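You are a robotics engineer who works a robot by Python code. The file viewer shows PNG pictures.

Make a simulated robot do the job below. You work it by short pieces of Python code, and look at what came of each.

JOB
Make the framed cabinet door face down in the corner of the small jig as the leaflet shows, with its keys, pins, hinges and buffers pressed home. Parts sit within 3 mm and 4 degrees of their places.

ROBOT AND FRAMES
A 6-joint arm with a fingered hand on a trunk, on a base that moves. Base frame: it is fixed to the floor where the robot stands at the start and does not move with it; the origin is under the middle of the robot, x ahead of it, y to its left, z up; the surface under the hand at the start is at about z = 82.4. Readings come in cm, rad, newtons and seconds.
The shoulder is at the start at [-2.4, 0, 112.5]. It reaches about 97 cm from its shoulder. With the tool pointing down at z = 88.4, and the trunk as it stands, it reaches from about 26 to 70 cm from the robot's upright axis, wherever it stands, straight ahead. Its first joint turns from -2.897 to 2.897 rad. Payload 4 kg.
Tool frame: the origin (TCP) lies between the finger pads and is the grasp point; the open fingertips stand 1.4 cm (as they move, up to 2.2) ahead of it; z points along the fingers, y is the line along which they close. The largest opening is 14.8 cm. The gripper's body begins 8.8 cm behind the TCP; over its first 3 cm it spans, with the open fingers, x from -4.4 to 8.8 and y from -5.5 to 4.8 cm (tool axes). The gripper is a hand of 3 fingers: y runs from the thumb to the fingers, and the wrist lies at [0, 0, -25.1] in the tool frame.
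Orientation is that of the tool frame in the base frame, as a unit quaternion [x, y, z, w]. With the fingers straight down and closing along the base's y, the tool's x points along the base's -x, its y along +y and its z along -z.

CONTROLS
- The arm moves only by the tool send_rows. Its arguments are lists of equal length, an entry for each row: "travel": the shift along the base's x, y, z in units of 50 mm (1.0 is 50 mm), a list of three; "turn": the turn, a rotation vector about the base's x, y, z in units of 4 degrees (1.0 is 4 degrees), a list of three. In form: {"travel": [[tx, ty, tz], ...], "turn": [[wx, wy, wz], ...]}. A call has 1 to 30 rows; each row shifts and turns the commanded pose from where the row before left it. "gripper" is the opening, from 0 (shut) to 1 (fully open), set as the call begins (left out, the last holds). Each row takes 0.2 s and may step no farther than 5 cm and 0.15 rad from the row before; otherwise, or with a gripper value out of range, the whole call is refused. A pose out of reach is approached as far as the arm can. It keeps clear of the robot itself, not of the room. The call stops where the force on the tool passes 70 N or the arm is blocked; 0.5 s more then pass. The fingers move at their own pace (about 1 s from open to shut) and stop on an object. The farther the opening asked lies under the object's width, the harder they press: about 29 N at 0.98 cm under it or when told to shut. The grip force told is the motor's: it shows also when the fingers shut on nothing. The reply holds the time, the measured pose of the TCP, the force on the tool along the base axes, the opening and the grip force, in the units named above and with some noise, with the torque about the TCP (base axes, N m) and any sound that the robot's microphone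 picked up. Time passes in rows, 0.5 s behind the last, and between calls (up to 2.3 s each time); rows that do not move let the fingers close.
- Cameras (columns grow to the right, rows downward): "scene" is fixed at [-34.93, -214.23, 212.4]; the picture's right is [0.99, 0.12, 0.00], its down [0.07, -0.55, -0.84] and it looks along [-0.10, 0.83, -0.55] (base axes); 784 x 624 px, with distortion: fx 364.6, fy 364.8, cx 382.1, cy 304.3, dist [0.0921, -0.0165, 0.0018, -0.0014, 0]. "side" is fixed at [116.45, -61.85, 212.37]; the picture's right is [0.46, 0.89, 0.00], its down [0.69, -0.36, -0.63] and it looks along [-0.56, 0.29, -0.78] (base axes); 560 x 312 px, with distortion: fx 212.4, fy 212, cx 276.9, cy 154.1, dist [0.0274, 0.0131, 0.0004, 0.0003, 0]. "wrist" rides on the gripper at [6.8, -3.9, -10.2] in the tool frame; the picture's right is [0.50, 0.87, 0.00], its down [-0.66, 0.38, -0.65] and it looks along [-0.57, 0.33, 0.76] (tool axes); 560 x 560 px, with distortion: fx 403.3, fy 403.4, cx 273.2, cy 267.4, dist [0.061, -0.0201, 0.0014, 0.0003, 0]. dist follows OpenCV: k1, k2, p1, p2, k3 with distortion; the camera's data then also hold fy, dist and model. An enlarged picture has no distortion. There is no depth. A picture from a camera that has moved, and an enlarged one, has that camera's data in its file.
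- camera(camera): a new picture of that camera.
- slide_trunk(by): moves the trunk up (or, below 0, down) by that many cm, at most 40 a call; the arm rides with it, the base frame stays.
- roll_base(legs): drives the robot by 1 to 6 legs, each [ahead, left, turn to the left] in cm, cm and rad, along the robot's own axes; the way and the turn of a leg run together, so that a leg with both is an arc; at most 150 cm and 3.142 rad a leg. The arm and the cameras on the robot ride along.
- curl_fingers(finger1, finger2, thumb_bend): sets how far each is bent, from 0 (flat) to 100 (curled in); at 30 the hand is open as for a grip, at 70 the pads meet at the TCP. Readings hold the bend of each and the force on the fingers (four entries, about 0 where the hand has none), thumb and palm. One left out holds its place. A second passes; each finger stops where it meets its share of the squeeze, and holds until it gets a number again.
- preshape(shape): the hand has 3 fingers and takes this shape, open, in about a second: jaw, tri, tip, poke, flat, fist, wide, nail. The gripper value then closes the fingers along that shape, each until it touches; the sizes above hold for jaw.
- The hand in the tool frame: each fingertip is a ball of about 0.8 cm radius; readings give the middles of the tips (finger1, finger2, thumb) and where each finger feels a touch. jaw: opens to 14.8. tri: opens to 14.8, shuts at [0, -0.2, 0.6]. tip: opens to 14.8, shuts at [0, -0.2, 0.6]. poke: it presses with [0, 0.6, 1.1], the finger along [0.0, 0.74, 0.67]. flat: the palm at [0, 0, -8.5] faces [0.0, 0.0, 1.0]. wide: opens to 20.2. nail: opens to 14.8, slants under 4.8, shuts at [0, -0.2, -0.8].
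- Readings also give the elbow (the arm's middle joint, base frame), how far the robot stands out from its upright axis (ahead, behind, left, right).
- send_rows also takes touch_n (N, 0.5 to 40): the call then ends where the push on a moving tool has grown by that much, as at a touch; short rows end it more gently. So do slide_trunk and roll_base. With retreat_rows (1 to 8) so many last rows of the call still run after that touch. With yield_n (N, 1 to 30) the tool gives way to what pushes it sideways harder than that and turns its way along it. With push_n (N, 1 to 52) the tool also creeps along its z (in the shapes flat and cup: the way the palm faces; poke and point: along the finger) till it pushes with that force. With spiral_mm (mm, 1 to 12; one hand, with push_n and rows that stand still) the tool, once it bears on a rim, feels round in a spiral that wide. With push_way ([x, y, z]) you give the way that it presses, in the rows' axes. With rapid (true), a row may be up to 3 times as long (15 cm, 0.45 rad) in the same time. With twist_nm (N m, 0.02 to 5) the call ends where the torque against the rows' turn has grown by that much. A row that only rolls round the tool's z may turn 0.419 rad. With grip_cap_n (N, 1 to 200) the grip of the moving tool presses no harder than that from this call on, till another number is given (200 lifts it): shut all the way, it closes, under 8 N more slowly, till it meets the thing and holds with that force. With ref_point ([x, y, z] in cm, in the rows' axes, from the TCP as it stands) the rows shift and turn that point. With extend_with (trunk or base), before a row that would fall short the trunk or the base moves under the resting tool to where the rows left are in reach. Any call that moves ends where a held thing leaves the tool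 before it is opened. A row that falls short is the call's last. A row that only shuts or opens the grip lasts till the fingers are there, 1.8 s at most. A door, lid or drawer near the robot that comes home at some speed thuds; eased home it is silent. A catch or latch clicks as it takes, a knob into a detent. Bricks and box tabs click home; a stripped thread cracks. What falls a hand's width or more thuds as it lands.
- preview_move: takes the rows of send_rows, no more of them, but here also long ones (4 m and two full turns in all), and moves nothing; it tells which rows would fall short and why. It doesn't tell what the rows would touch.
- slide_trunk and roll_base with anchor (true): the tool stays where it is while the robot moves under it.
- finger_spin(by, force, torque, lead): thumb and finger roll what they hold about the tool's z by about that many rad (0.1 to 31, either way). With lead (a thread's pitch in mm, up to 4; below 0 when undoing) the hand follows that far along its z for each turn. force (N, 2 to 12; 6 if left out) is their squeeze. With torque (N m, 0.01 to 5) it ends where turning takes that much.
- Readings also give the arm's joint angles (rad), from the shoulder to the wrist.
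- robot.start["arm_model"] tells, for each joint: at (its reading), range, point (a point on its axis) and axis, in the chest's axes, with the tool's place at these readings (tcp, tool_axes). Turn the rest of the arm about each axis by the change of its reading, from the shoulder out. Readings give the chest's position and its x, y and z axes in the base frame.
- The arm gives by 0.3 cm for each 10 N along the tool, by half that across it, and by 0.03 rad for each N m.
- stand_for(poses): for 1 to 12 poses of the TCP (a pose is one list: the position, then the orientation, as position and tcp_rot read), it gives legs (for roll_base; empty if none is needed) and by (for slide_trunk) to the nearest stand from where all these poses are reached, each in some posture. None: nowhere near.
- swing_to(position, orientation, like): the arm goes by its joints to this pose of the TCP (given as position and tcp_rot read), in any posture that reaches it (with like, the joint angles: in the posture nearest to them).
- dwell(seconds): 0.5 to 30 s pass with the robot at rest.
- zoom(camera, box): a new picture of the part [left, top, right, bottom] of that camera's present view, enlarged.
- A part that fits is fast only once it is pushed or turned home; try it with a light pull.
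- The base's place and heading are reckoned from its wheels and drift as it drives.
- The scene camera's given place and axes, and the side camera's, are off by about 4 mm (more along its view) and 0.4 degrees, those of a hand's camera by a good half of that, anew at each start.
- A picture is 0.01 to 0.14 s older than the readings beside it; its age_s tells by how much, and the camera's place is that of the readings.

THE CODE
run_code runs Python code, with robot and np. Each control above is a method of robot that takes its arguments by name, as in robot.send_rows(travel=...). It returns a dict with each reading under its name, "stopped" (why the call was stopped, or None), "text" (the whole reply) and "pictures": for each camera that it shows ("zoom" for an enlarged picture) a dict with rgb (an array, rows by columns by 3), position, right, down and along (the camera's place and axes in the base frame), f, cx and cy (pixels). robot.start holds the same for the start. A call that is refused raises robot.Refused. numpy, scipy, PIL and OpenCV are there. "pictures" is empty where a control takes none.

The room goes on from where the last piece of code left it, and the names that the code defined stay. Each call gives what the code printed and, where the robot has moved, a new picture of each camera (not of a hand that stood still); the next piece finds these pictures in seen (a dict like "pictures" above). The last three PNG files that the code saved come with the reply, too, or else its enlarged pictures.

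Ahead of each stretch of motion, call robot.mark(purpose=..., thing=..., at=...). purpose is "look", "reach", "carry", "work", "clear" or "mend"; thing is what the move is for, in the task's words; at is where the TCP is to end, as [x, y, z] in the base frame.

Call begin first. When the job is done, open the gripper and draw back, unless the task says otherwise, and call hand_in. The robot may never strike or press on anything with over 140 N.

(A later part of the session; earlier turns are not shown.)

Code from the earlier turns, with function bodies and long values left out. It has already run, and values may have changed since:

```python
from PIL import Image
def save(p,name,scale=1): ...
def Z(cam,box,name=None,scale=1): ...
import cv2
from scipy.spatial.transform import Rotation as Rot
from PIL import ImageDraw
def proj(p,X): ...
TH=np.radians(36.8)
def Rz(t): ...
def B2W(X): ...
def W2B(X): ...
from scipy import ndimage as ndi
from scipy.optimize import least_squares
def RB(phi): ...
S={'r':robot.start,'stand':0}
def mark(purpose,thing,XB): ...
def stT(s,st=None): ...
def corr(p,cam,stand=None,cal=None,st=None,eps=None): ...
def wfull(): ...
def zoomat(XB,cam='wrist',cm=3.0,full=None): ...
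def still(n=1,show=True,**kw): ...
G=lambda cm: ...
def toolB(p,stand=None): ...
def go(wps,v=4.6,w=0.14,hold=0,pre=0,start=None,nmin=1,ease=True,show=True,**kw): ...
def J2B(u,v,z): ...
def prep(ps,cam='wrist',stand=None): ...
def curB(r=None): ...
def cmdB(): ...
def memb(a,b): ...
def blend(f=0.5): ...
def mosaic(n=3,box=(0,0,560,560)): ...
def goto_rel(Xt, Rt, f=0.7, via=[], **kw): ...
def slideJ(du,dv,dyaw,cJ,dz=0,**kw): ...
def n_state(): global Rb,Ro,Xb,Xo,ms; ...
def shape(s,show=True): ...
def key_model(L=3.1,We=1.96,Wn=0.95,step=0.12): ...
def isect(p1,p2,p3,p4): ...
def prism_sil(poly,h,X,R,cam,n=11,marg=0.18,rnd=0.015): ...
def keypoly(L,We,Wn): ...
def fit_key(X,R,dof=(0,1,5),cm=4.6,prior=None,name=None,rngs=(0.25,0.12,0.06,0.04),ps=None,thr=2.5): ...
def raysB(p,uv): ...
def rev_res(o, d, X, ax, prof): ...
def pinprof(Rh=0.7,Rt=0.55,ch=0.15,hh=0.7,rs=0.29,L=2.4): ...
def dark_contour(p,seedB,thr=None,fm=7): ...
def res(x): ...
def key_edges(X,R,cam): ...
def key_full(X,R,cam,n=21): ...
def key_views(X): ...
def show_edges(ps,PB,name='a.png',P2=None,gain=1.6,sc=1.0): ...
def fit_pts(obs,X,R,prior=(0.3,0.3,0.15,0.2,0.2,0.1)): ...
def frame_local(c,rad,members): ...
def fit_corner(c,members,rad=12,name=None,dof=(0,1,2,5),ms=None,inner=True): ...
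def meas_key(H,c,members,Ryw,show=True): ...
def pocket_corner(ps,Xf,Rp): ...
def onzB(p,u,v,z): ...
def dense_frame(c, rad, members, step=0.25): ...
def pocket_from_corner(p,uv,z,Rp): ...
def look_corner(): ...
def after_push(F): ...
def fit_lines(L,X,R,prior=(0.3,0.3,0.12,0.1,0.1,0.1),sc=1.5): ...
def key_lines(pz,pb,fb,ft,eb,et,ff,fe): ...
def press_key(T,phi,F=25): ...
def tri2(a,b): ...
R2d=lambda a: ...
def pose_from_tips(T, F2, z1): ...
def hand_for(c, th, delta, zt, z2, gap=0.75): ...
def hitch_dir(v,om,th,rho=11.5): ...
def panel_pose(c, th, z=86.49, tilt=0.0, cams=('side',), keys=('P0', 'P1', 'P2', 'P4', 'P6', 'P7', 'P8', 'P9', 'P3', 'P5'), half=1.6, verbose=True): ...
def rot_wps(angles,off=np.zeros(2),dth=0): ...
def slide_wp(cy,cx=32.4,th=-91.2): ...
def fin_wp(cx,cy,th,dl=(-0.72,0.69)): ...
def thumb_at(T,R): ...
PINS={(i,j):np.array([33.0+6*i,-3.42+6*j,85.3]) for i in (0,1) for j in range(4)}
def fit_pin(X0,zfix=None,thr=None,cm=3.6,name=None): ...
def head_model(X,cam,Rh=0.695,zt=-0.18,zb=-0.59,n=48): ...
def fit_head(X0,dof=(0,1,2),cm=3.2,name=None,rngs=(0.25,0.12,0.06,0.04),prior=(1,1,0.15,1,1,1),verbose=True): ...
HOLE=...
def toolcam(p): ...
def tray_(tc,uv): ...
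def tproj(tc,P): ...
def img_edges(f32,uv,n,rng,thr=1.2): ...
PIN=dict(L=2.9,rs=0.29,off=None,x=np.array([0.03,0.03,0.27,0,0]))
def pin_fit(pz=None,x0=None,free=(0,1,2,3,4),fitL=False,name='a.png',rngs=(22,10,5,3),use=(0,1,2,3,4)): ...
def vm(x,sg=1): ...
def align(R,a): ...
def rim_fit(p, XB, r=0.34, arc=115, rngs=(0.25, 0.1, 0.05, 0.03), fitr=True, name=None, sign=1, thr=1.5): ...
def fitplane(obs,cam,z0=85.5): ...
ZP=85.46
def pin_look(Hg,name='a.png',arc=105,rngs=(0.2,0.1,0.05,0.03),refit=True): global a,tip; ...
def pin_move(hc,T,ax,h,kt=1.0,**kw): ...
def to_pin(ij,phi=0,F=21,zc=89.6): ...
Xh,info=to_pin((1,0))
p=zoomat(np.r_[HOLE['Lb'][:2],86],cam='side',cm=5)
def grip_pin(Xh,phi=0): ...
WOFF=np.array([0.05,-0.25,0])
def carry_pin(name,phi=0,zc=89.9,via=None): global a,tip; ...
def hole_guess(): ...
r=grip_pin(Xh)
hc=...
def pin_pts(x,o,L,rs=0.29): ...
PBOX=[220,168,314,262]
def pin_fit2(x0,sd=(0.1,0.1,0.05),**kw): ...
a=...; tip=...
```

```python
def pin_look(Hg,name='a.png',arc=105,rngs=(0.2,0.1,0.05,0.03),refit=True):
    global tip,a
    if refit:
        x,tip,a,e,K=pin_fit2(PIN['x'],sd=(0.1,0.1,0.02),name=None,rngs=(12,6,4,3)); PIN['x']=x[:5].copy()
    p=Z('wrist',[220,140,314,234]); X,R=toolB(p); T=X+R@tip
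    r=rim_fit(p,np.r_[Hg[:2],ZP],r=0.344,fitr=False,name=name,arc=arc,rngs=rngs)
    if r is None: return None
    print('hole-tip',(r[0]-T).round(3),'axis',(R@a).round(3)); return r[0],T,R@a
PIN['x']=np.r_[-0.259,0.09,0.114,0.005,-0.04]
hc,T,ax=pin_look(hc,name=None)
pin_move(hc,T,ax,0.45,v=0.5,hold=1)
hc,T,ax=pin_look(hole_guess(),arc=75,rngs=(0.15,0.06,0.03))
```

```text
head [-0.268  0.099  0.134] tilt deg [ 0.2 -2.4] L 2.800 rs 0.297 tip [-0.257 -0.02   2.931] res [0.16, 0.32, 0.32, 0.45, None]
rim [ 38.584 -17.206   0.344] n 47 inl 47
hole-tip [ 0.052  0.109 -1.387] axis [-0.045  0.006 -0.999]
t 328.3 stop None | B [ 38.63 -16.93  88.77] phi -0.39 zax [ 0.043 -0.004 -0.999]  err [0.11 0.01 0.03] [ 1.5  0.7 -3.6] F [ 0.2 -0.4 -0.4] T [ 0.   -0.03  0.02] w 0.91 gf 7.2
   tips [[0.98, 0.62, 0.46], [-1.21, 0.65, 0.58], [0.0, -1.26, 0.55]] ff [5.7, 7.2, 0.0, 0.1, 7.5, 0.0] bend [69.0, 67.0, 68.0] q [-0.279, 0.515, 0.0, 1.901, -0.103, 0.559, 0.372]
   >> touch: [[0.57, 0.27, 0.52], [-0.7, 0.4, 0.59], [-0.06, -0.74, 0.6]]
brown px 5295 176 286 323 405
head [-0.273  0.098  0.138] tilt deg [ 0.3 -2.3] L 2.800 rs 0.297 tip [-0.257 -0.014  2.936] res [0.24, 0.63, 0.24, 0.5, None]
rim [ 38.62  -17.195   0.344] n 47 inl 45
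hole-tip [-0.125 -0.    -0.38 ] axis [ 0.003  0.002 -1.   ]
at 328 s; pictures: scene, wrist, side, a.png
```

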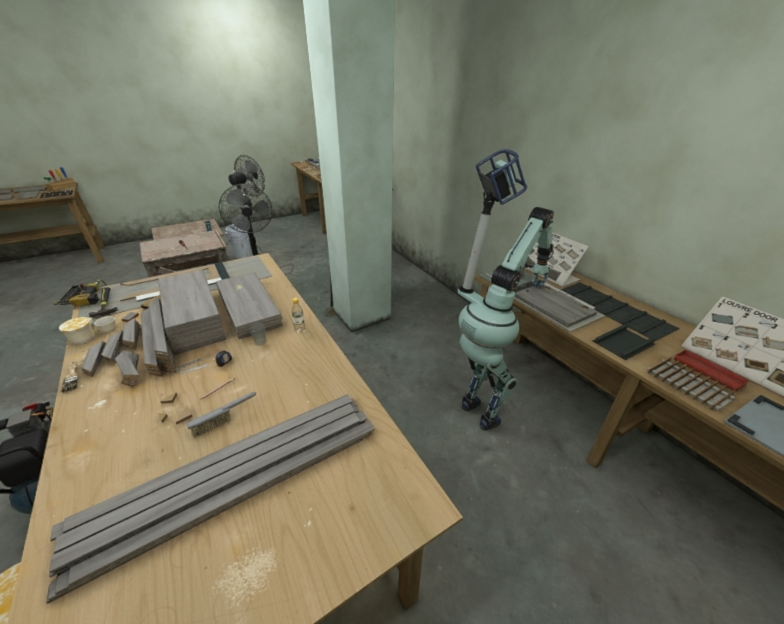

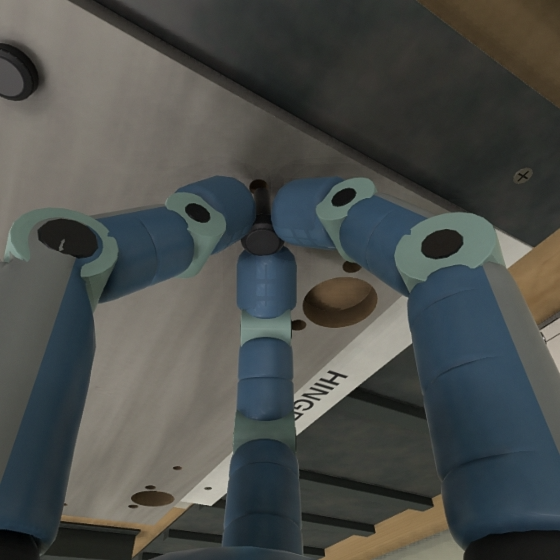

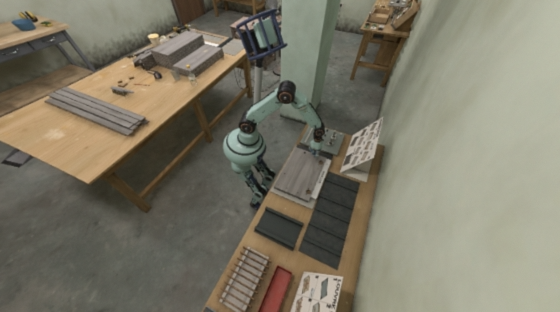

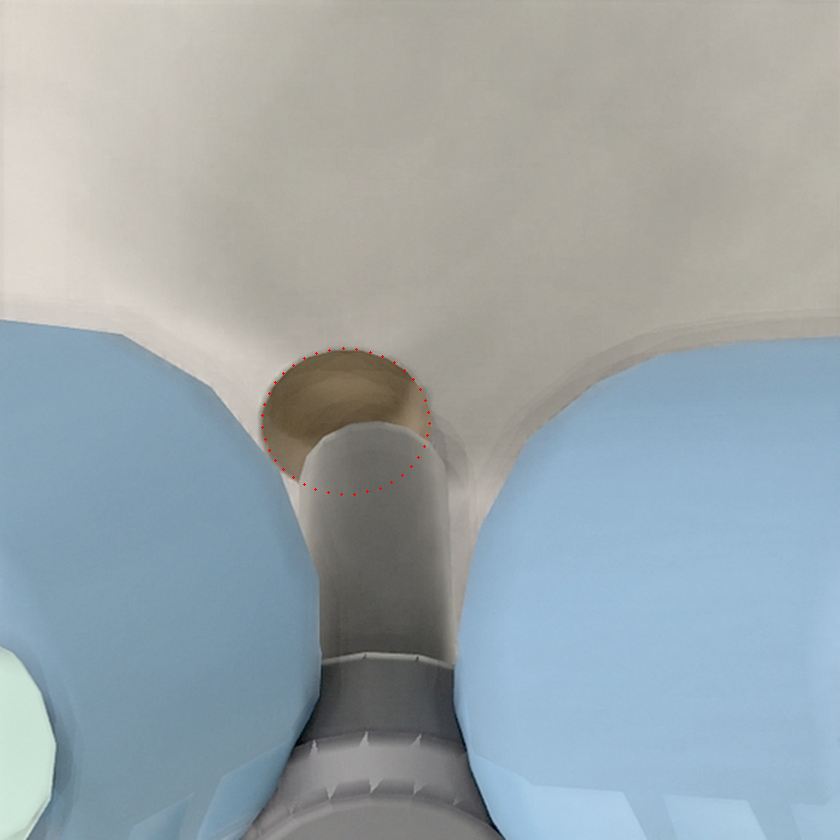

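```python
def pin_in(hc,T,depth=0.9,touch=3.0,v=0.16):
    X,R=cmdB(); d=hc-T; h=-d[2]; l=np.r_[d[:2],0]
    r=go([(X+l+[0,0,-max(0.0,h-0.25)],R),(X+l+[0,0,-h-depth],R)],v=[0.1,v],touch_n=touch,ease=False)
    Xm,Rm=curB(); dep=ZP-(Xm+Rm@tip)[2]; print('depth %.2f'%dep); Z('wrist',PBOX,'a.png',1.2); return dep
dep=pin_in(hc,T)
```

```text
t 330.4 stop stopped in row 9: the held thing left the tool; the commanded pose is now the measured one | B [ 38.63 -16.84  87.8 ] phi -0.34 zax [ 0.043 -0.006 -0.999]  F [ 0.2 -0.2 -0.5] T [-0.02 -0.05 -0.04] w 0.02 gf 3.1
   tips [[0.58, 0.46, 0.61], [-0.78, 0.44, 0.7], [0.03, -0.65, 0.69]] ff [0.0, 0.1, 0.1, 0.1, 0.0, 0.0] bend [69.0, 69.0, 70.0] q [-0.281, 0.532, 0.0, 1.906, -0.106, 0.538, 0.377]
   >> stopped in row 9: the held thing left the tool; the commanded pose is now the measured one
depth 0.59
at 331 s; pictures: scene, wrist, side, a.png
```

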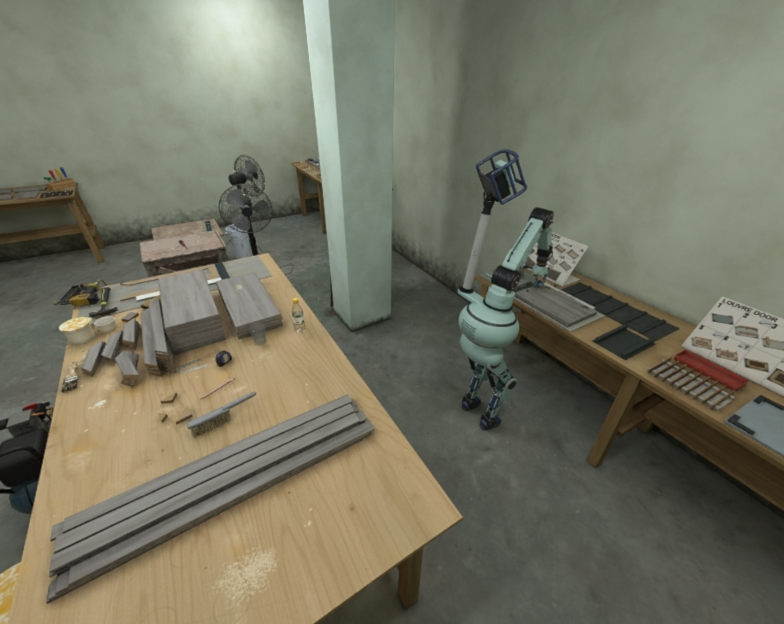

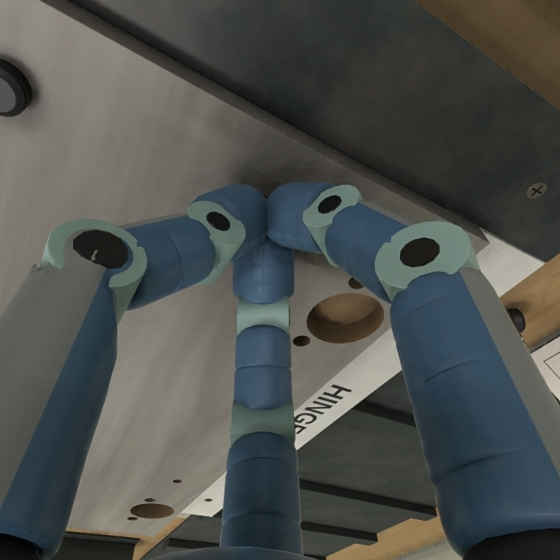

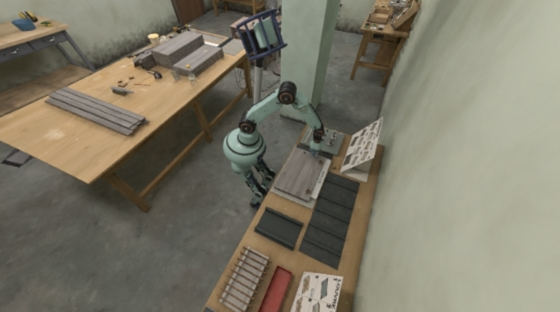

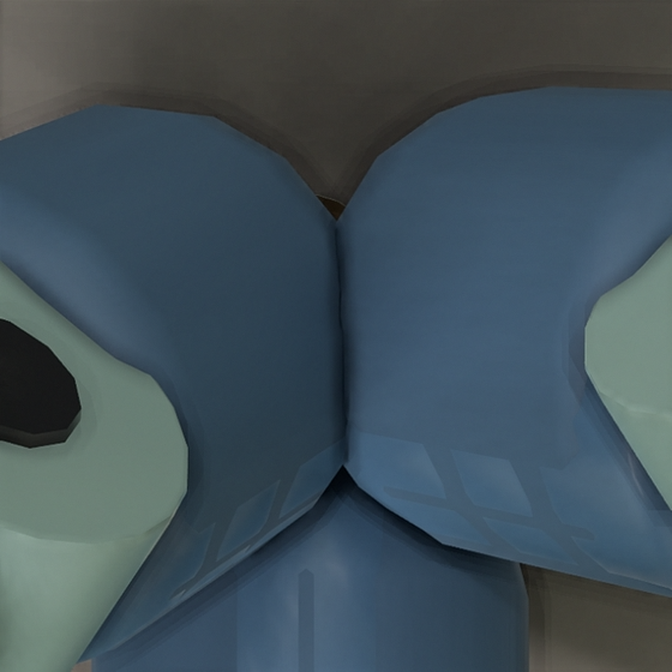

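```python
p=Z('wrist',[465,275,560,370],'a.png',1.4); print(onzB(corr(p,'wrist'),290,270,82.9))
p=zoomat(np.array([48,-20,84.]),cam='side',cm=12); save(p,'b.png',2)
print(S['r']['text'])
```

```text
[ 55.78808218 -18.74731359  82.9       ]
time_s: 330.4
position: [40.53, 9.78, 87.82]
tcp_rot: [0.447, 0.894, 0.018, 0.011]
force: [0.3, 0.0, -0.5]
ft_torque: [0.01, -0.05, -0.04]
grip_width: 0.02
gripper_force: 3.1
shape: tip
bend: [69.0, 69.0, 70.0]
finger forces: [0.0, 0.1, 0.1, 0.1, 0.0, 0.0]
fingertips: [[0.58, 0.46, 0.61], [-0.78, 0.44, 0.7], [0.03, -0.65, 0.69]]
joint angles: [-0.281, 0.532, 0.0, 1.906, -0.106, 0.538, 0.377]
elbow: [26.98, -8.98, 139.97]
joints allow a turn about the tool's z of: [2.618, -3.316]
trunk travel left (down, up): [-27.5, 4.2]
robot x, y, heading: [12.71, -27.88, 0.653]
stands out: [49.5, 27.8, 34.9, 26.0]
chest position: [8.57, -31.13, 112.96]
chest axes: [[0.7879, 0.6015, -0.1322], [-0.6068, 0.7949, 0.0], [0.1051, 0.0802, 0.9912]]
stopped in row 9: the held thing left the tool; the commanded pose is now the measured one
at 332 s; pictures: a.png, b.png
```

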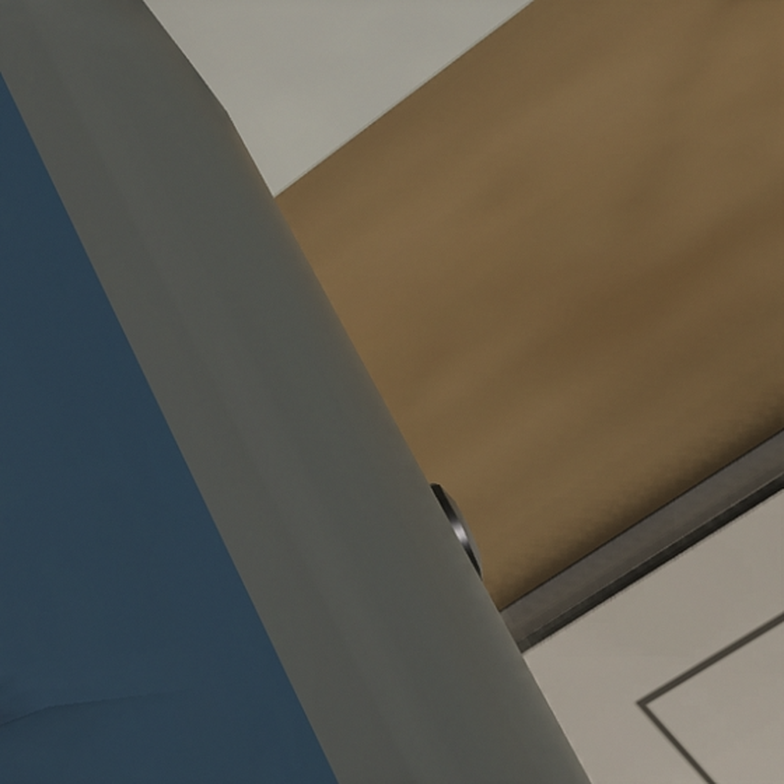

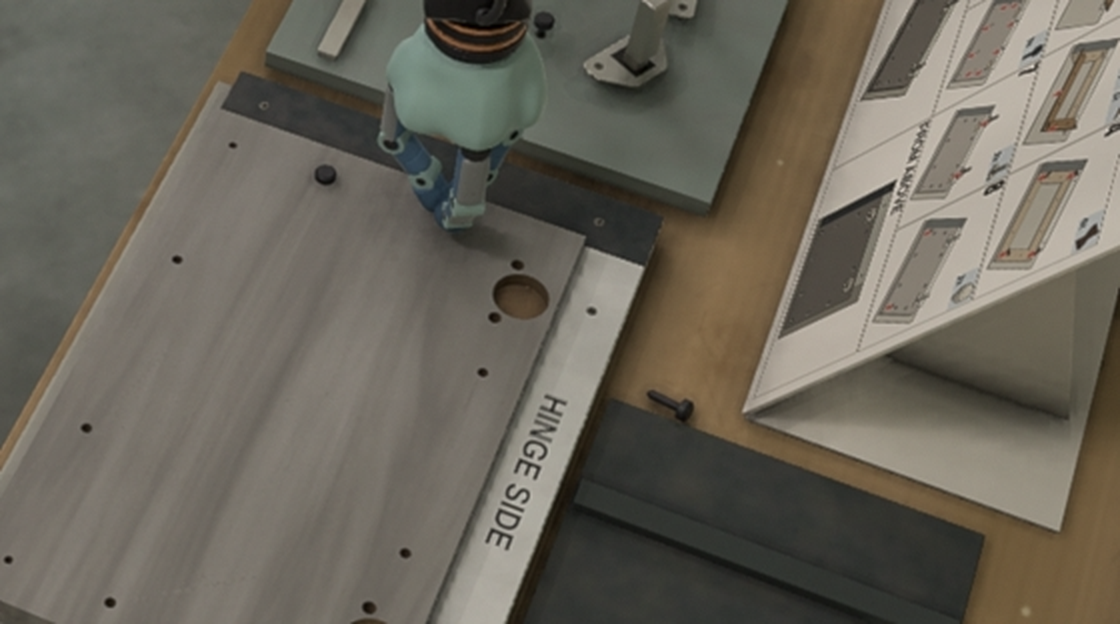

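```python
full=wfull(); q=corr(full,'wrist'); X,R=toolB(full)
def trayfull(u,v):
    o,d=raysB(q,np.array([[u,v]],float)); return R.T@(o-X),R.T@d[0]
def onplane(u,v,az,w):
    o,d=trayfull(u,v); er=np.array([np.cos(az),np.sin(az),0]); n=np.array([-er[1],er[0],0]); n*=np.sign(n@o); t=(w-o@n)/(d@n); P=o+t*d; return round(P@er,2),round(P[2],2),round(t,1)
for nm,uv,az in (('thumb DIP',(198,213),-90),('thumb PIP',(68,238),-90),('f1 DIP',(348,193),30),('f1 PIP',(446,243),30)):
    print(nm,[onplane(*uv,np.radians(az),w) for w in (0.85,1.0)])
for nm,uvs,az in (('thumb outer',[(235,178),(218,177),(190,186),(175,192),(140,205),(100,214),(60,208),(20,218),(8,245),(5,300)],-90),('f1 outer',[(295,178),(310,173),(340,172),(365,174),(382,192),(420,210),(470,210),(498,230),(520,290)],30)):
    print(nm,[onplane(*uv,np.radians(az),0.0)[:2] for uv in uvs])
ps=robot.camera(camera='side')['pictures']['side']; p=zoomat(np.array([55,-23,82.9]),cam='side',cm=3); ims=[zoomat(np.array([55,-23,82.9]),cam='side',cm=3)['rgb'].astype(float) for _ in range(4)]; p['rgb']=np.mean(ims,0).astype(np.uint8); save(p,'a.png',2.5); pS=corr(p,'side')
p=zoomat(np.array([55,-23,82.9]),cam='scene',cm=3); save(p,'b.png',1.3)
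```

```text
thumb DIP [(np.float64(2.31), np.float64(-1.51), np.float64(10.2)), (np.float64(2.34), np.float64(-1.74), np.float64(9.9))]
thumb PIP [(np.float64(4.47), np.float64(-4.0), np.float64(8.2)), (np.float64(4.45), np.float64(-4.16), np.float64(8.0))]
f1 DIP [(np.float64(2.96), np.float64(-1.1), np.float64(10.4)), (np.float64(2.98), np.float64(-1.35), np.float64(10.1))]
f1 PIP [(np.float64(4.42), np.float64(-4.1), np.float64(7.9)), (np.float64(4.4), np.float64(-4.26), np.float64(7.7))]
thumb outer [(np.float64(1.21), np.float64(2.65)), (np.float64(1.8), np.float64(2.17)), (np.float64(2.57), np.float64(0.88)), (np.float64(2.92), np.float64(0.23)), (np.float64(3.62), np.float64(-1.03)), (np.float64(4.33), np.float64(-1.99)), (np.float64(5.1), np.float64(-2.33)), (np.float64(5.58), np.float64(-3.09)), (np.float64(5.44), np.float64(-3.89)), (np.float64(4.93), np.float64(-5.08))]
f1 outer [(np.float64(1.19), np.float64(2.67)), (np.float64(1.75), np.float64(2.5)), (np.float64(2.73), np.float64(1.63)), (np.float64(3.42), np.float64(0.84)), (np.float64(3.68), np.float64(-0.41)), (np.float64(4.33), np.float64(-1.79)), (np.float64(5.23), np.float64(-2.49)), (np.float64(5.45), np.float64(-3.39)), (np.float64(5.18), np.float64(-4.95))]
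at 332 s; pictures: a.png, b.png
```

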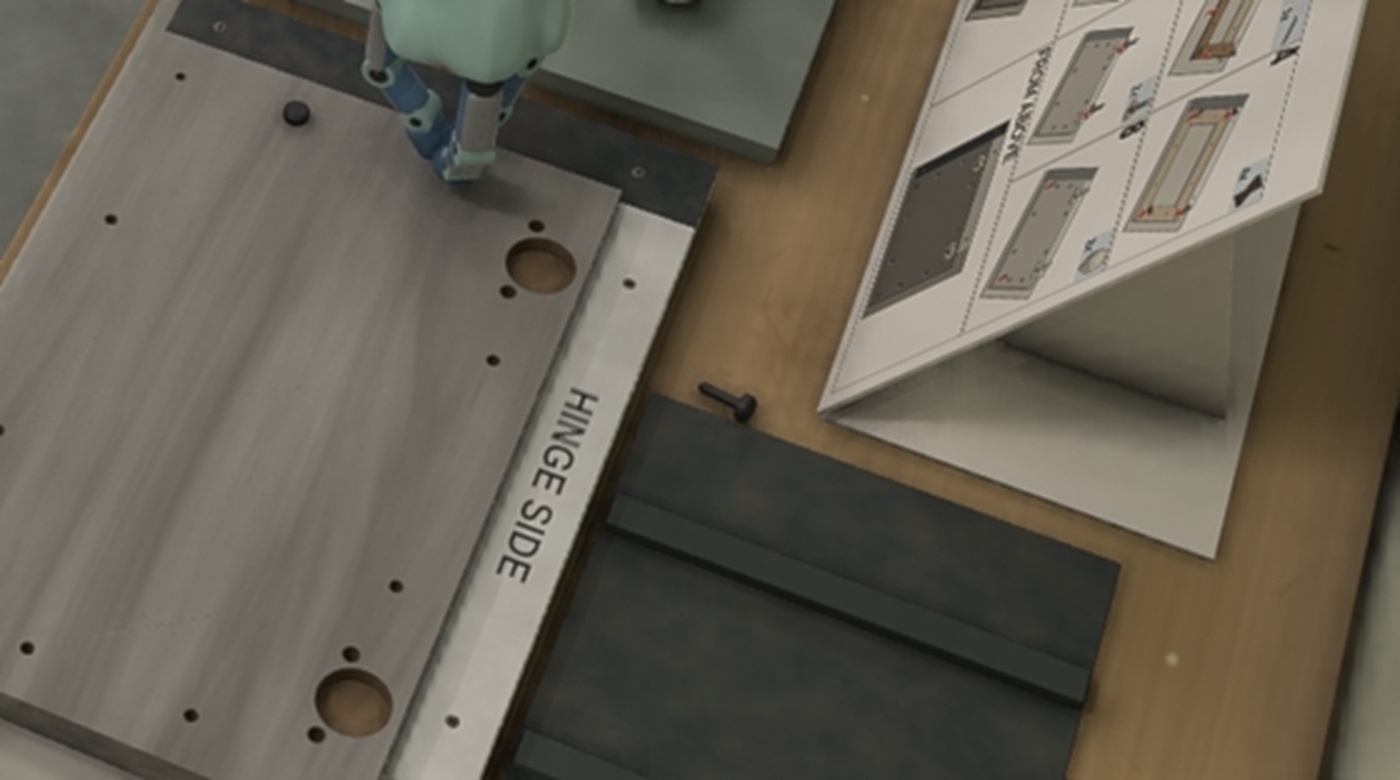

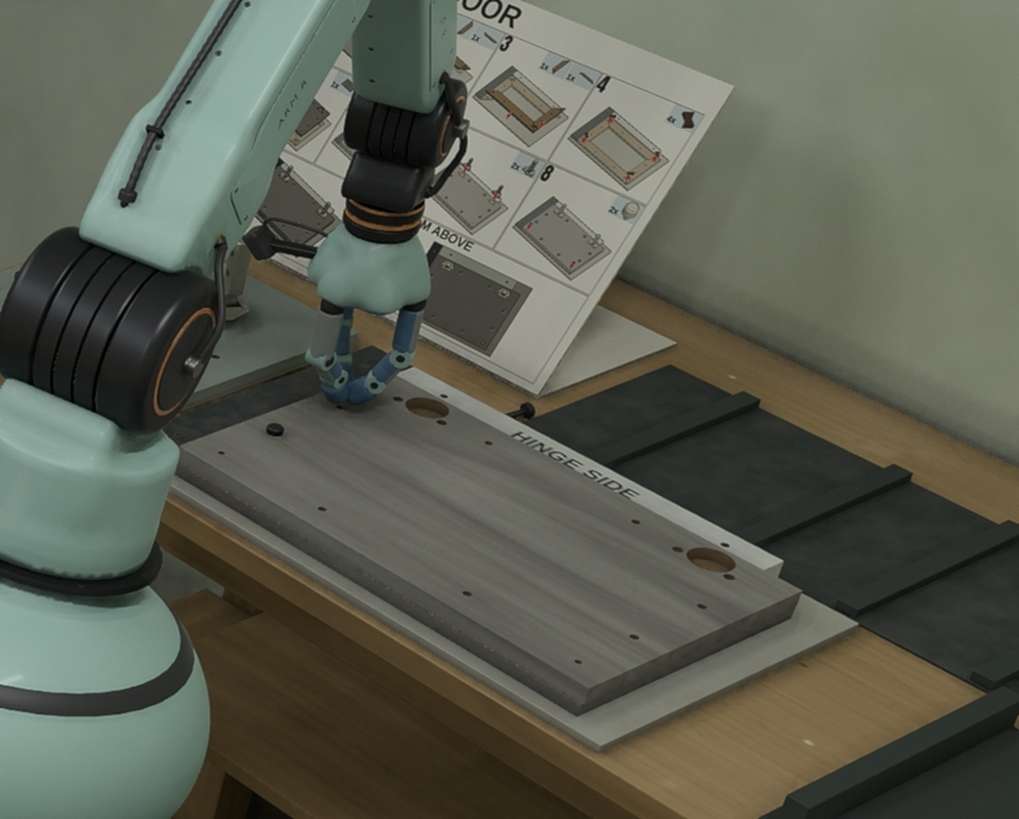

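```python
f=lambda u,v,z: onzB(pS,(u+0.5)/2.5-0.5,(v+0.5)/2.5-0.5,z).round(2)
print('head',f(745,407,83.1),'tip',f(701,386,82.7)); print('mat edge',f(652,393,82.6),f(1120,563,82.6)); print('leaflet corner',f(820,410,82.5),'base far',f(1215,557,82.5),'fence',f(697,227,84.55),f(480,780,84.55),'batten',f(612,493,83.4),f(1085,668,83.4))
pC=corr(p,'scene')
g_=lambda u,v:((u+0.5)/1.3-0.5,(v+0.5)/1.3-0.5)
def tri_(uvS,uvC):
    o1,d1=raysB(pS,np.array([[(uvS[0]+0.5)/2.5-0.5,(uvS[1]+0.5)/2.5-0.5]])); o2,d2=raysB(pC,np.array([g_(*uvC)])); d1=d1[0];d2=d2[0]
    t=np.linalg.lstsq(np.c_[d1,-d2],o2-o1,rcond=None)[0]; return ((o1+t[0]*d1+o2+t[1]*d2)/2).round(2),round(np.linalg.norm(o1+t[0]*d1-o2-t[1]*d2),2)
print('head',tri_((745,407),(528,410)),'leaf bottom',tri_((820,410),(541,394)),'leaf top',tri_((1322,192),(733,87)))
print(robot.start['arm_model'])
```

```text
head [ 56.56 -22.58  83.1 ] tip [ 54.26 -22.01  82.7 ]
mat edge [ 52.2  -23.39  82.6 ] [ 75.06 -23.15  82.6 ]
leaflet corner [ 59.93 -20.7   82.5 ] base far [ 79.07 -20.78  82.5 ] fence [ 51.31 -14.06  84.55] [ 51.51 -48.23  84.55] batten [ 52.21 -30.4   83.4 ] [ 74.68 -30.09  83.4 ]
head (array([ 56.57, -22.4 ,  82.79]), np.float64(0.08)) leaf bottom (array([ 59.93, -21.04,  82.78]), np.float64(0.2)) leaf top (array([ 75.08, -20.59, 108.26]), np.float64(0.02))
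{'at': [0.48852, 0.18239, 0.0, 1.73748, 0.06946, 1.10514, -2.08706], 'range': [[-2.86234, 2.86234], [-1.46608, 2.05949], [0.0, 0.0], [0.03491, 2.56563], [-2.86234, 2.86234], [-2.00713, 2.00713], [-3.00197, 3.00197]], 'point': [[3.0, 0.0, -16.75], [3.0, 0.0, 0.0], [4.8, -0.96, 11.05], [12.3, -4.94, 36.13], [22.62, -10.43, 35.92], [42.12, -20.8, 27.88], [43.05, -20.8, 20.94]], 'axis': [[0.0, 0.0, -1.0], [0.4694, 0.883, 0.0], [0.0, 0.0, 0.0], [0.4694, 0.883, 0.0], [0.8297, -0.4411, -0.3422], [0.4892, 0.8697, 0.0653], [0.1323, 0.0, -0.9912]], 'slides': [False, False, False, False, False, False, False], 'tcp': [45.44, -20.8, 3.03], 'tool_axes': [[-0.9912, -0.0001, -0.1323], [-0.0001, 1.0, 0.0], [0.1323, 0.0, -0.9912]]}
at 332 s; pictures: none, as the robot has not moved
```

```python
def Rtilt(psi,al):
    p=np.array([np.cos(np.radians(psi)),np.sin(np.radians(psi)),0]); a_=np.radians(al); z=p*np.sin(a_)+[0,0,-np.cos(a_)]; y=-p*np.cos(a_)+[0,0,-np.sin(a_)]
    return np.c_[np.cross(y,z),y,z]
AM=robot.start['arm_model']
def fk(q,r=None):
    r=r or S['r']; P=np.array(AM['tcp'],float); Rm=np.array(AM['tool_axes'],float).T; pts=[np.array(p,float) for p in AM['point']]
    for j in range(6,-1,-1):
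        ax=np.array(AM['axis'][j],float)
        if not ax.any(): continue
        D=Rot.from_rotvec(ax/np.linalg.norm(ax)*(q[j]-AM['at'][j])).as_matrix(); o=np.array(AM['point'][j],float); P=o+D@(P-o); Rm=D@Rm
        for k in range(j+1,7): pts[k]=o+D@(pts[k]-o)
    C=np.array(r['chest axes']).T; c=np.array(r['chest position']); Rs,ts=stT(S['stand']); T=lambda v: W2B(Rs@(c+C@v)+ts)
    return T(P),Rz(TH).T@Rs@C@Rm,[T(p) for p in pts]
X,R,_=fk(S['r']['joint angles']); print(X,curB()[0],np.abs(R-curB()[1]).max())
def ik(X,R,q0):
    idx=[0,1,3,4,5,6]
    def f(y):
        q=np.zeros(7); q[idx]=y; P,Rm,_=fk(q); return np.r_[P-X,Rot.from_matrix(Rm@R.T).as_rotvec()*20]
    s=least_squares(f,np.array(q0)[idx]); q=np.zeros(7); q[idx]=s.x; return q,s.cost
def ikpath(wps,q=None,n=12,start=None):
    q=np.array(q if q is not None else S['r']['joint angles'],float); X0,R0=start or fk(q)[:2]
    for X,R in wps:
        R=RB(R) if np.isscalar(R) else R; w=Rot.from_matrix(R@R0.T).as_rotvec(); qs=[]
        for t in np.linspace(0,1,n+1)[1:]:
            q,c=ik(X0+t*(np.array(X)-X0),Rot.from_rotvec(t*w).as_matrix()@R0,q); qs.append(q)
        qs=np.array(qs); print(np.round(X,1),'q',q.round(2),'min',qs.min(0).round(2)[3:],'max',qs.max(0).round(2)[3:],'%.2g'%c,'elbow',fk(q)[2][3].round(0),'wrist',fk(q)[2][5].round(0)); X0,R0=np.array(X),R
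    return q
q1=ikpath([([47,-20,90],85),([56.3,-22.2,84],168)])
for psi in (-65,-75,-90):
    print(psi); ikpath([([50,-22,93],150),([38.6,-17,92],Rtilt(psi,75)),([38.6,-17,88],Rtilt(psi,75))],q=q1)
```

```text
[ 38.65032219 -16.97114521  87.86700246] [ 38.63402197 -16.84835167  87.80155884] 0.0008151704767867399
[ 47 -20  90] q [-0.18  0.65  0.    1.56 -0.03  0.8  -1.28] min [ 1.56 -0.09  0.56 -1.28] max [ 1.88 -0.03  0.8   0.23] 5.2e-26 elbow [ 20. -25. 136.] wrist [ 47. -20. 115.]
[ 56.3 -22.2  84. ] q [-0.12  0.97  0.    1.1  -0.02  0.94 -2.8 ] min [ 1.1  -0.03  0.81 -2.8 ] max [ 1.53 -0.02  0.94 -1.41] 3.2e-23 elbow [ 26. -26. 126.] wrist [ 56. -22. 109.]
-65
[ 50 -22  93] q [-0.14  0.66  0.    1.43 -0.02  0.92 -2.46] min [ 1.13 -0.02  0.91 -2.77] max [ 1.43 -0.02  0.94 -2.46] 2.7e-27 elbow [ 21. -26. 136.] wrist [ 50. -22. 118.]
[ 38.6 -17.   92. ] q [-0.74  0.93  0.    1.72 -1.23  1.52 -0.36] min [ 1.54 -1.24  0.7  -2.27] max [ 1.85 -0.17  1.52 -0.36] 1.6e-28 elbow [ 18.  -8. 129.] wrist [28.  5. 98.]
[ 38.6 -17.   88. ] q [-0.73  1.02  0.    1.67 -1.24  1.5  -0.31] min [ 1.67 -1.24  1.5  -0.35] max [ 1.71 -1.23  1.52 -0.31] 5.2e-28 elbow [ 19.  -7. 125.] wrist [28.  5. 94.]
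-75
[ 50 -22  93] q [-0.14  0.66  0.    1.43 -0.02  0.92 -2.46] min [ 1.13 -0.02  0.91 -2.77] max [ 1.43 -0.02  0.94 -2.46] 2.7e-27 elbow [ 21. -26. 136.] wrist [ 50. -22. 118.]
[ 38.6 -17.   92. ] q [-0.71  0.98  0.    1.56 -1.1   1.61 -0.41] min [ 1.53 -1.11  0.75 -2.25] max [ 1.76 -0.17  1.61 -0.41] 7.1e-28 elbow [ 19.  -8. 127.] wrist [32.  6. 98.]
[ 38.6 -17.   88. ] q [-0.7   1.07  0.    1.51 -1.1   1.59 -0.38] min [ 1.51 -1.1   1.59 -0.41] max [ 1.55 -1.1   1.61 -0.38] 1.8e-28 elbow [ 20.  -8. 124.] wrist [32.  6. 94.]
-90
[ 50 -22  93] q [-0.14  0.66  0.    1.43 -0.02  0.92 -2.46] min [ 1.13 -0.02  0.91 -2.77] max [ 1.43 -0.02  0.94 -2.46] 2.7e-27 elbow [ 21. -26. 136.] wrist [ 50. -22. 118.]
[ 38.6 -17.   92. ] q [-0.65  1.07  0.    1.31 -0.93  1.77 -0.47] min [ 1.31 -0.94  0.82 -2.23] max [ 1.65 -0.18  1.77 -0.47] 7.6e-29 elbow [ 21.  -9. 123.] wrist [39.  7. 98.]
[ 38.6 -17.   88. ] q [-0.65  1.16  0.    1.25 -0.93  1.75 -0.45] min [ 1.25 -0.93  1.75 -0.47] max [ 1.3  -0.93  1.77 -0.45] 1.7e-28 elbow [ 21.  -8. 120.] wrist [39.  7. 94.]
at 332 s; pictures: none, as the robot has not moved
```

```python
X,R=cmdB(); mark('mend','pin',[56.5,-22.4,83.8])
go([(X+[0.5,0,1.6],R),([47,-20,90],85),([55,-22,88.5],155),([56.3,-22.2,86.6],168)],v=[2,4,4,2],w=0.148,gripper=G(3.0))
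blend(0.8)
p=Z('wrist',[190,100,350,260],'a.png',1.7)
```

```text
t 336.5 stop None | B [ 56.13 -22.35  86.5 ] phi 167.96 zax [-0.006 -0.    -1.   ]  err [-0.17 -0.15 -0.1 ] [-0.1  5.8 -0.7] F [ 0.7 -0.3  0.3] T [-0.    0.01 -0.02] w 3.07 gf 0.0
   tips [[2.02, 1.08, 0.61], [-2.04, 1.04, 0.62], [0.02, -2.38, 0.54]] ff [0.0, 0.0, 0.0, 0.1, 0.0, 0.1] bend [62.0, 62.0, 62.0] q [-0.115, 0.927, 0.0, 1.096, -0.019, 0.991, -2.803]
at 337 s; pictures: scene, wrist, side, a.png
```

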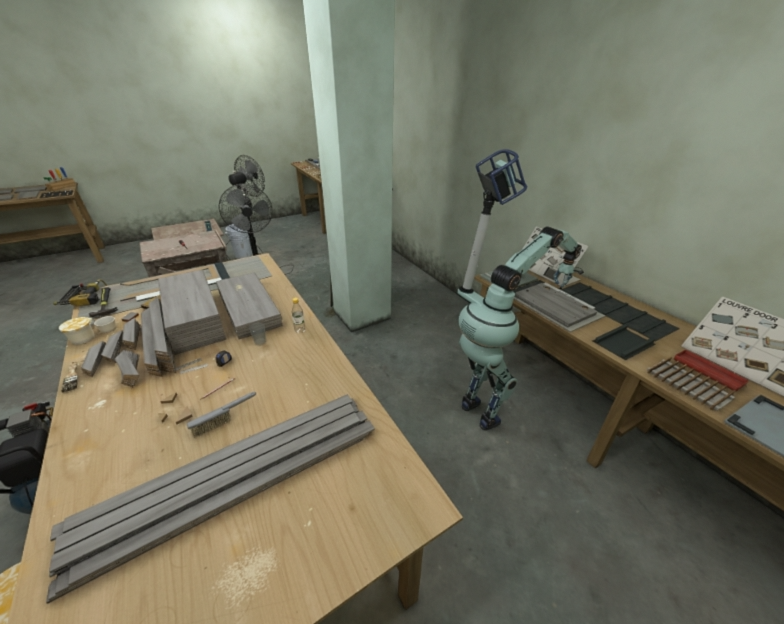

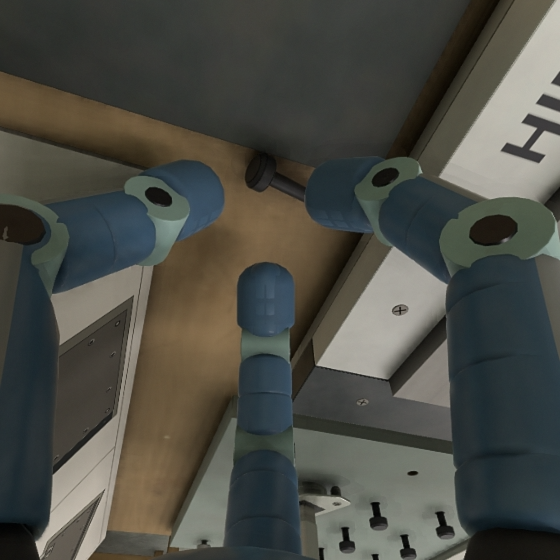

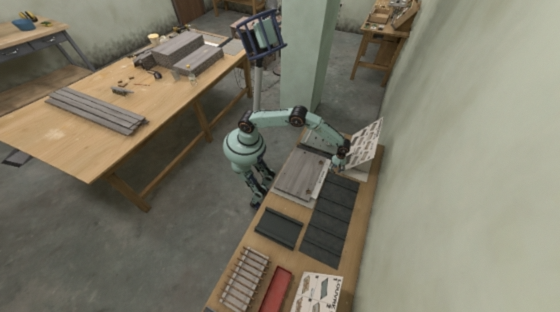

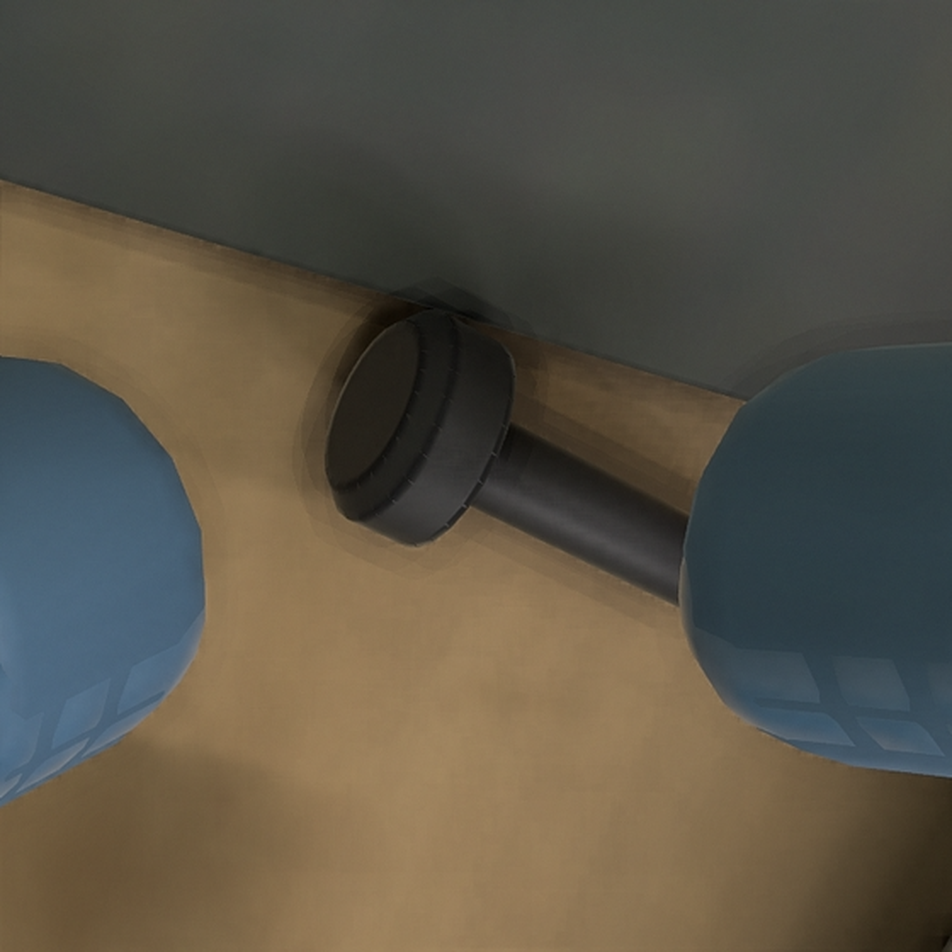

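```python
PROF=[(0,0.56),(0.15,0.695),(0.61,0.695),(0.611,0.297),(2.8,0.297),(2.9,0.2)]
def prof_pts(prof=PROF,n=36):
    return prof
def sil_res(o,d,X,ax,prof=PROF):
    # signed distance of rays from the pin's silhouette (valid for any view direction)
    pr=np.array(prof,float); s=np.unique(np.r_[pr[:,0],np.arange(0,pr[-1,0],0.04)]); r=np.interp(s,pr[:,0],pr[:,1])
    e1=np.cross(ax,[0.3,0.5,0.81]); e1/=np.linalg.norm(e1); e2=np.cross(ax,e1); t=np.linspace(0,2*np.pi,72,endpoint=False)
    def hull(ss,rr):
        P=(X+ss[:,None,None]*ax+rr[:,None,None]*(np.cos(t)[:,None]*e1+np.sin(t)[:,None]*e2)).reshape(-1,3)-o; return P
    w=(X+ax-o); dist=np.linalg.norm(w); w/=dist; u=np.cross(w,[0.1,0.2,0.97]); u/=np.linalg.norm(u); v=np.cross(w,u); pj=lambda D: np.c_[D@u,D@v]/(D@w)[:,None]*dist
    from scipy.spatial import ConvexHull
    Q=pj(d); out=[]
    for sl in (slice(0,3),slice(3,None)):
        h=ConvexHull(pj(hull(pr[sl,0],pr[sl,1]))); out.append((Q@h.equations[:,:2].T+h.equations[:,2]).max(1))
    return np.minimum(*out)
def axis_of(az,el): return np.array([np.cos(az)*np.cos(el),np.sin(az)*np.cos(el),np.sin(el)])
pc=prep([p])[0]
pts=np.array([(386,330),(360,360),(338,400),(326,445),(326,475),(337,508),(360,525),(390,540),(415,546),(435,538),(455,522),(490,517),(540,541),(600,569),(660,597),(530,432),(580,459),(630,485),(680,510),(515,390),(514,360),(500,342),(470,324),(440,310),(415,313)],float)
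o,d=raysB(pc,(pts+0.5)/1.7-0.5)
def res(x): return sil_res(o,d,x[:3],axis_of(x[3],x[4]))/0.01
for x0 in ([56.8,-22.5,83.15,np.radians(166),-0.17],):
    s=least_squares(lambda x:np.r_[res(x),(x[4]+0.175)/0.02],x0,loss='soft_l1',diff_step=None,x_scale=[.1,.1,.1,.03,.03]); print(s.x[:3].round(2),np.degrees(s.x[3:]).round(1),s.fun.round(1))
LP=s.x.copy()
for z in (82.4,82.6): print(z,onzB(pc,0,181/1.7,z).round(2),onzB(pc,744/1.7,400/1.7,z).round(2))
q=zoomat(np.array([52.2,-60,82.6]),cam='scene',cm=3); save(q,'b.png',1.5)
```

```text
[ 56.69 -22.54  82.67] [164.   -9.3] [-0.7 -0.4  0.2 -0.5 -0.4  0.1  1.   1.4 -0.6 -0.7  0.2  0.4 -0.  -1.
 -2.  -0.5 -1.  -1.  -0.4 -0.2  0.1  0.2  1.2  0.2  1.1  0.6]
82.4 [ 59.16 -23.11  82.4 ] [ 54.42 -23.15  82.4 ]
82.6 [ 59.15 -23.2   82.6 ] [ 54.47 -23.24  82.6 ]
at 337 s; pictures: b.png
```

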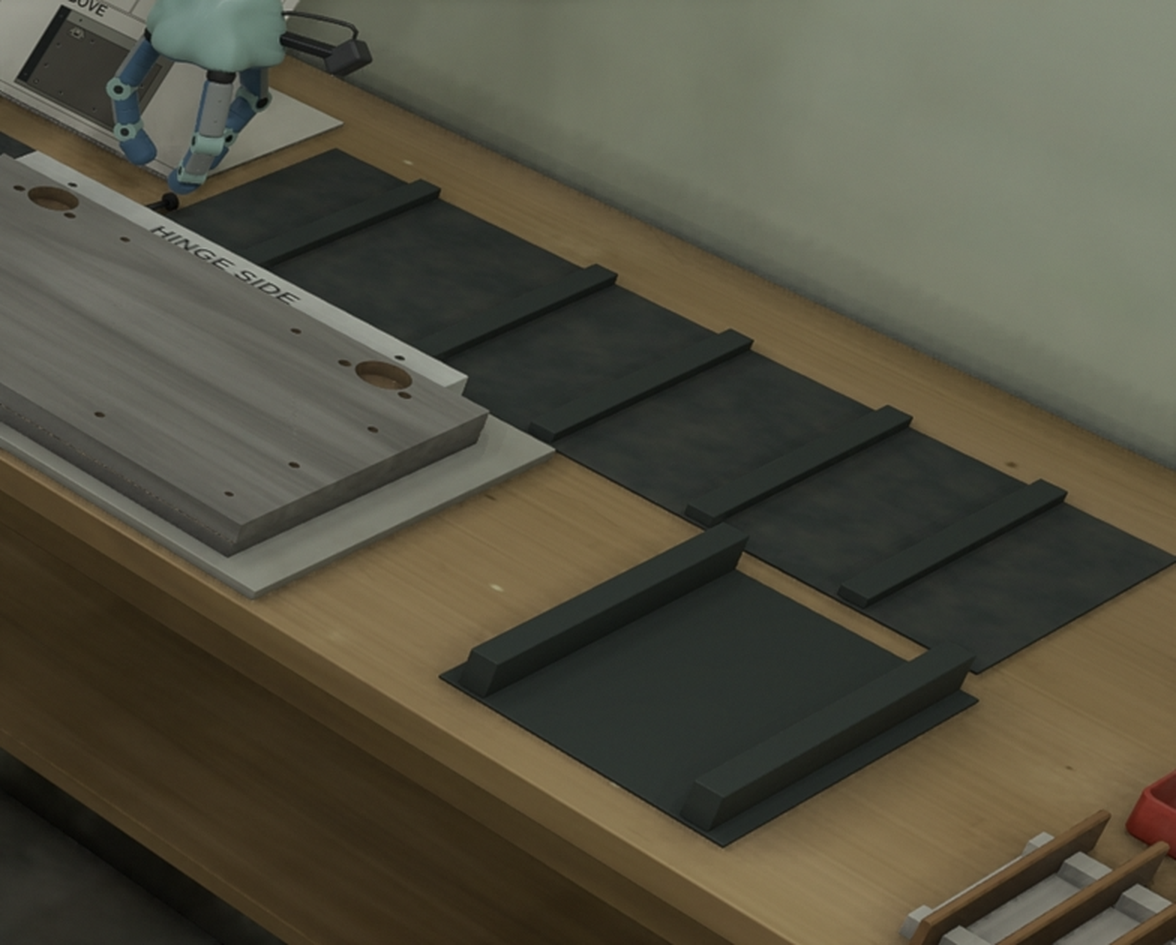

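```python
from scipy.spatial import ConvexHull
def sil_pts(pq,X,ax,prof=PROF,step=6):
    # outline points (px), normals, and the 3D points that make them
    pr=np.array(prof,float); e1=np.cross(ax,[0.3,0.5,0.81]); e1/=np.linalg.norm(e1); e2=np.cross(ax,e1); t=np.linspace(0,2*np.pi,72,endpoint=False); hs=[];U=[];Nn=[];part=[]
    for sl in (slice(0,3),slice(3,None)):
        P=(X+pr[sl,0][:,None,None]*ax+pr[sl,1][:,None,None]*(np.cos(t)[:,None]*e1+np.sin(t)[:,None]*e2)).reshape(-1,3); uv=proj(pq,B2W(P)); hs.append((ConvexHull(uv),uv))
    for i,(h,uv) in enumerate(hs):
        Vv=uv[h.vertices]; Vv=np.r_[Vv,Vv[:1]]; L=np.r_[0,np.cumsum(np.linalg.norm(np.diff(Vv,axis=0),axis=1))]; ss=np.arange(0,L[-1],step); Q=np.c_[np.interp(ss,L,Vv[:,0]),np.interp(ss,L,Vv[:,1])]
        n=h.equations[(Q@h.equations[:,:2].T+h.equations[:,2]).argmax(1),:2]; ho=hs[1-i][0]; out=(Q@ho.equations[:,:2].T+ho.equations[:,2]).max(1)>4
        U.append(Q[out]); Nn.append(n[out])
    return np.vstack(U),np.vstack(Nn)
def sil_fit(pqs,x,prior,rngs=(10,6,3),name='a.png',axis=lambda x:axis_of(x[3],x[4]),prof=PROF,thr=3):
    x=np.array(x,float); x0=x.copy()
    for rng in rngs:
        data=[]
        for pq in pqs:
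            U,Nn=sil_pts(pq,x[:3],axis(x),prof); dd,ok=img_edges(pq['f32'],U,Nn,rng,thr=thr); Q=U+dd[:,None]*Nn; h,w=pq['mask'].shape
            for sg in (-3,3):
                c=np.clip((Q+sg*Nn).round().astype(int),0,[w-1,h-1]); ok&=~pq['mask'][c[:,1],c[:,0]] if sg<0 or True else ok
            ok&=(Q>2).all(1)&(Q<[w-3,h-3]).all(1); data.append((raysB(pq,Q[ok]),Q[ok]))
        f=lambda y:np.r_[np.concatenate([sil_res(o,d,y[:3],axis(y),prof) for (o,d),_ in data])/max(0.006,rng/600),(y-x0)/np.array(prior)]
        s=least_squares(f,x,loss='cauchy',x_scale=[.1,.1,.1,.03,.03]); x=s.x
    e=s.fun[:-5]*max(0.006,rng/600); print('sil',x[:3].round(3),np.degrees(x[3:]).round(1),'n',len(e),'med %.3f'%np.median(abs(e)))
    if name:
        pq=pqs[0]; im=Image.fromarray(np.clip((pq['rgb']/255)**0.6*330,0,255).astype(np.uint8)).resize((840,840),Image.LANCZOS); dr=ImageDraw.Draw(im)
        for u,v in (sil_pts(pq,x[:3],axis(x),prof)[0]+0.5)*1.5-0.5: dr.ellipse([u-1.5,v-1.5,u+1.5,v+1.5],fill=(255,0,0))
        for u,v in (data[0][1]+0.5)*1.5-0.5: dr.ellipse([u-1,v-1,u+1,v+1],fill=(0,255,0))
        im.save(name)
    return x
pq=prep([Z('wrist',[225,130,319,224])])[0]
LP=sil_fit([pq],LP,prior=(1,1,1,0.2,0.02))
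```

```text
sil [ 56.659 -22.387  82.397] [163.4 -11.5] n 155 med 0.003
at 337 s; pictures: a.png
```

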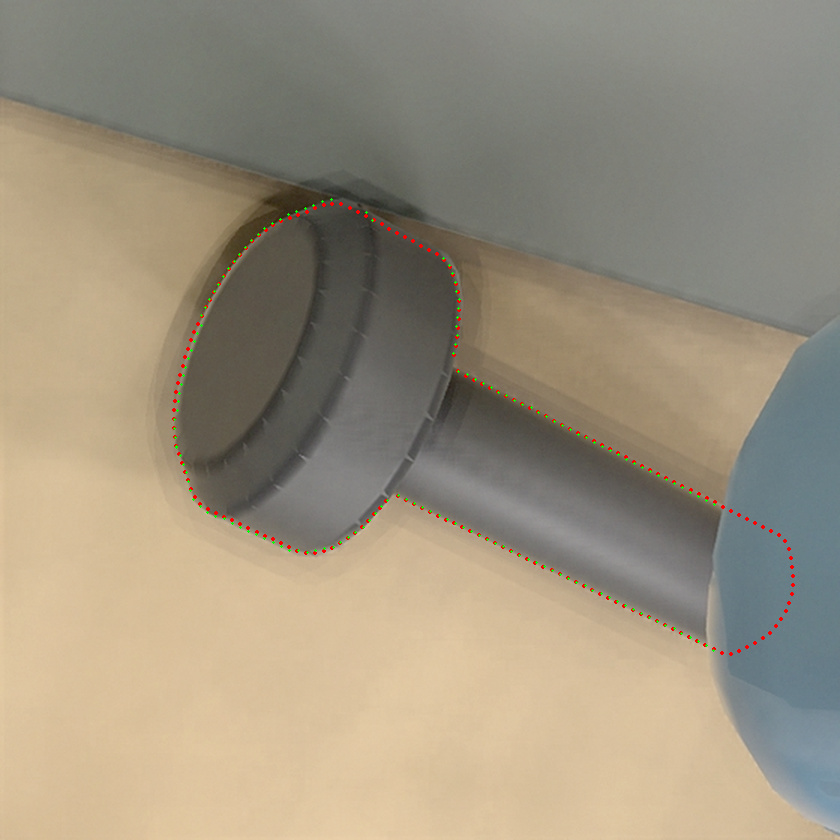

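```python
cam=W2B(pq['position']); print(cam, np.linalg.norm(LP[:3]-cam))
x2=LP.copy(); x2[:3]=cam+(LP[:3]-cam)*(cam[2]-83.19)/(cam[2]-LP[2]); print(x2[:3])
# other things of known size in this view: tray holes/pins, fence screw
full=wfull(); q=corr(full,'wrist')
print('tray hole(0,0)',onzB(q,412,473,83.58).round(2),'fence corner',onzB(q,390,379,84.55).round(2),'white fence outer',onzB(q,315,367,84.55).round(2),onzB(q,508,0,84.55).round(2),'panel corner',onzB(q,405,402,85.5).round(2))
print('mat edge',onzB(q,0,72,82.6).round(2),'leaflet',onzB(q,150,167,82.5).round(2))
print(J2B(0,0,85.5))
p=zoomat(np.array([56,-22.5,83.]),cam='side',cm=3); save(p,'b.png',2.5); pS2=corr(p,'side')
im=Image.fromarray(p['rgb']).resize((1400,780),Image.LANCZOS); dr=ImageDraw.Draw(im)
for xx,c in ((LP,(255,0,0)),(x2,(0,255,0))):
    for u,v in (sil_pts(pS2,xx[:3],axis_of(xx[3],xx[4]),step=1.5)[0]+0.5)*2.5-0.5: dr.point([u,v],fill=c)
im.crop((560,270,860,500)).resize((1200,920),Image.NEAREST).save('b.png')
```

```text
[ 58.18360037 -29.43993606  96.39090518] 15.74459918925107
[ 56.74576183 -22.78634329  83.19      ]
tray hole(0,0) [38.39 -2.59 83.58] fence corner [ 46.95 -14.34  84.55] white fence outer [ 50.99 -14.14  84.55] [ 52.15 -29.79  84.55] panel corner [ 46.14 -13.98  85.5 ]
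mat edge [ 65.25 -23.26  82.6 ] leaflet [ 60.34 -21.33  82.5 ]
[ 47.23937697 -14.29288542  85.5       ]
at 337 s; pictures: b.png
```

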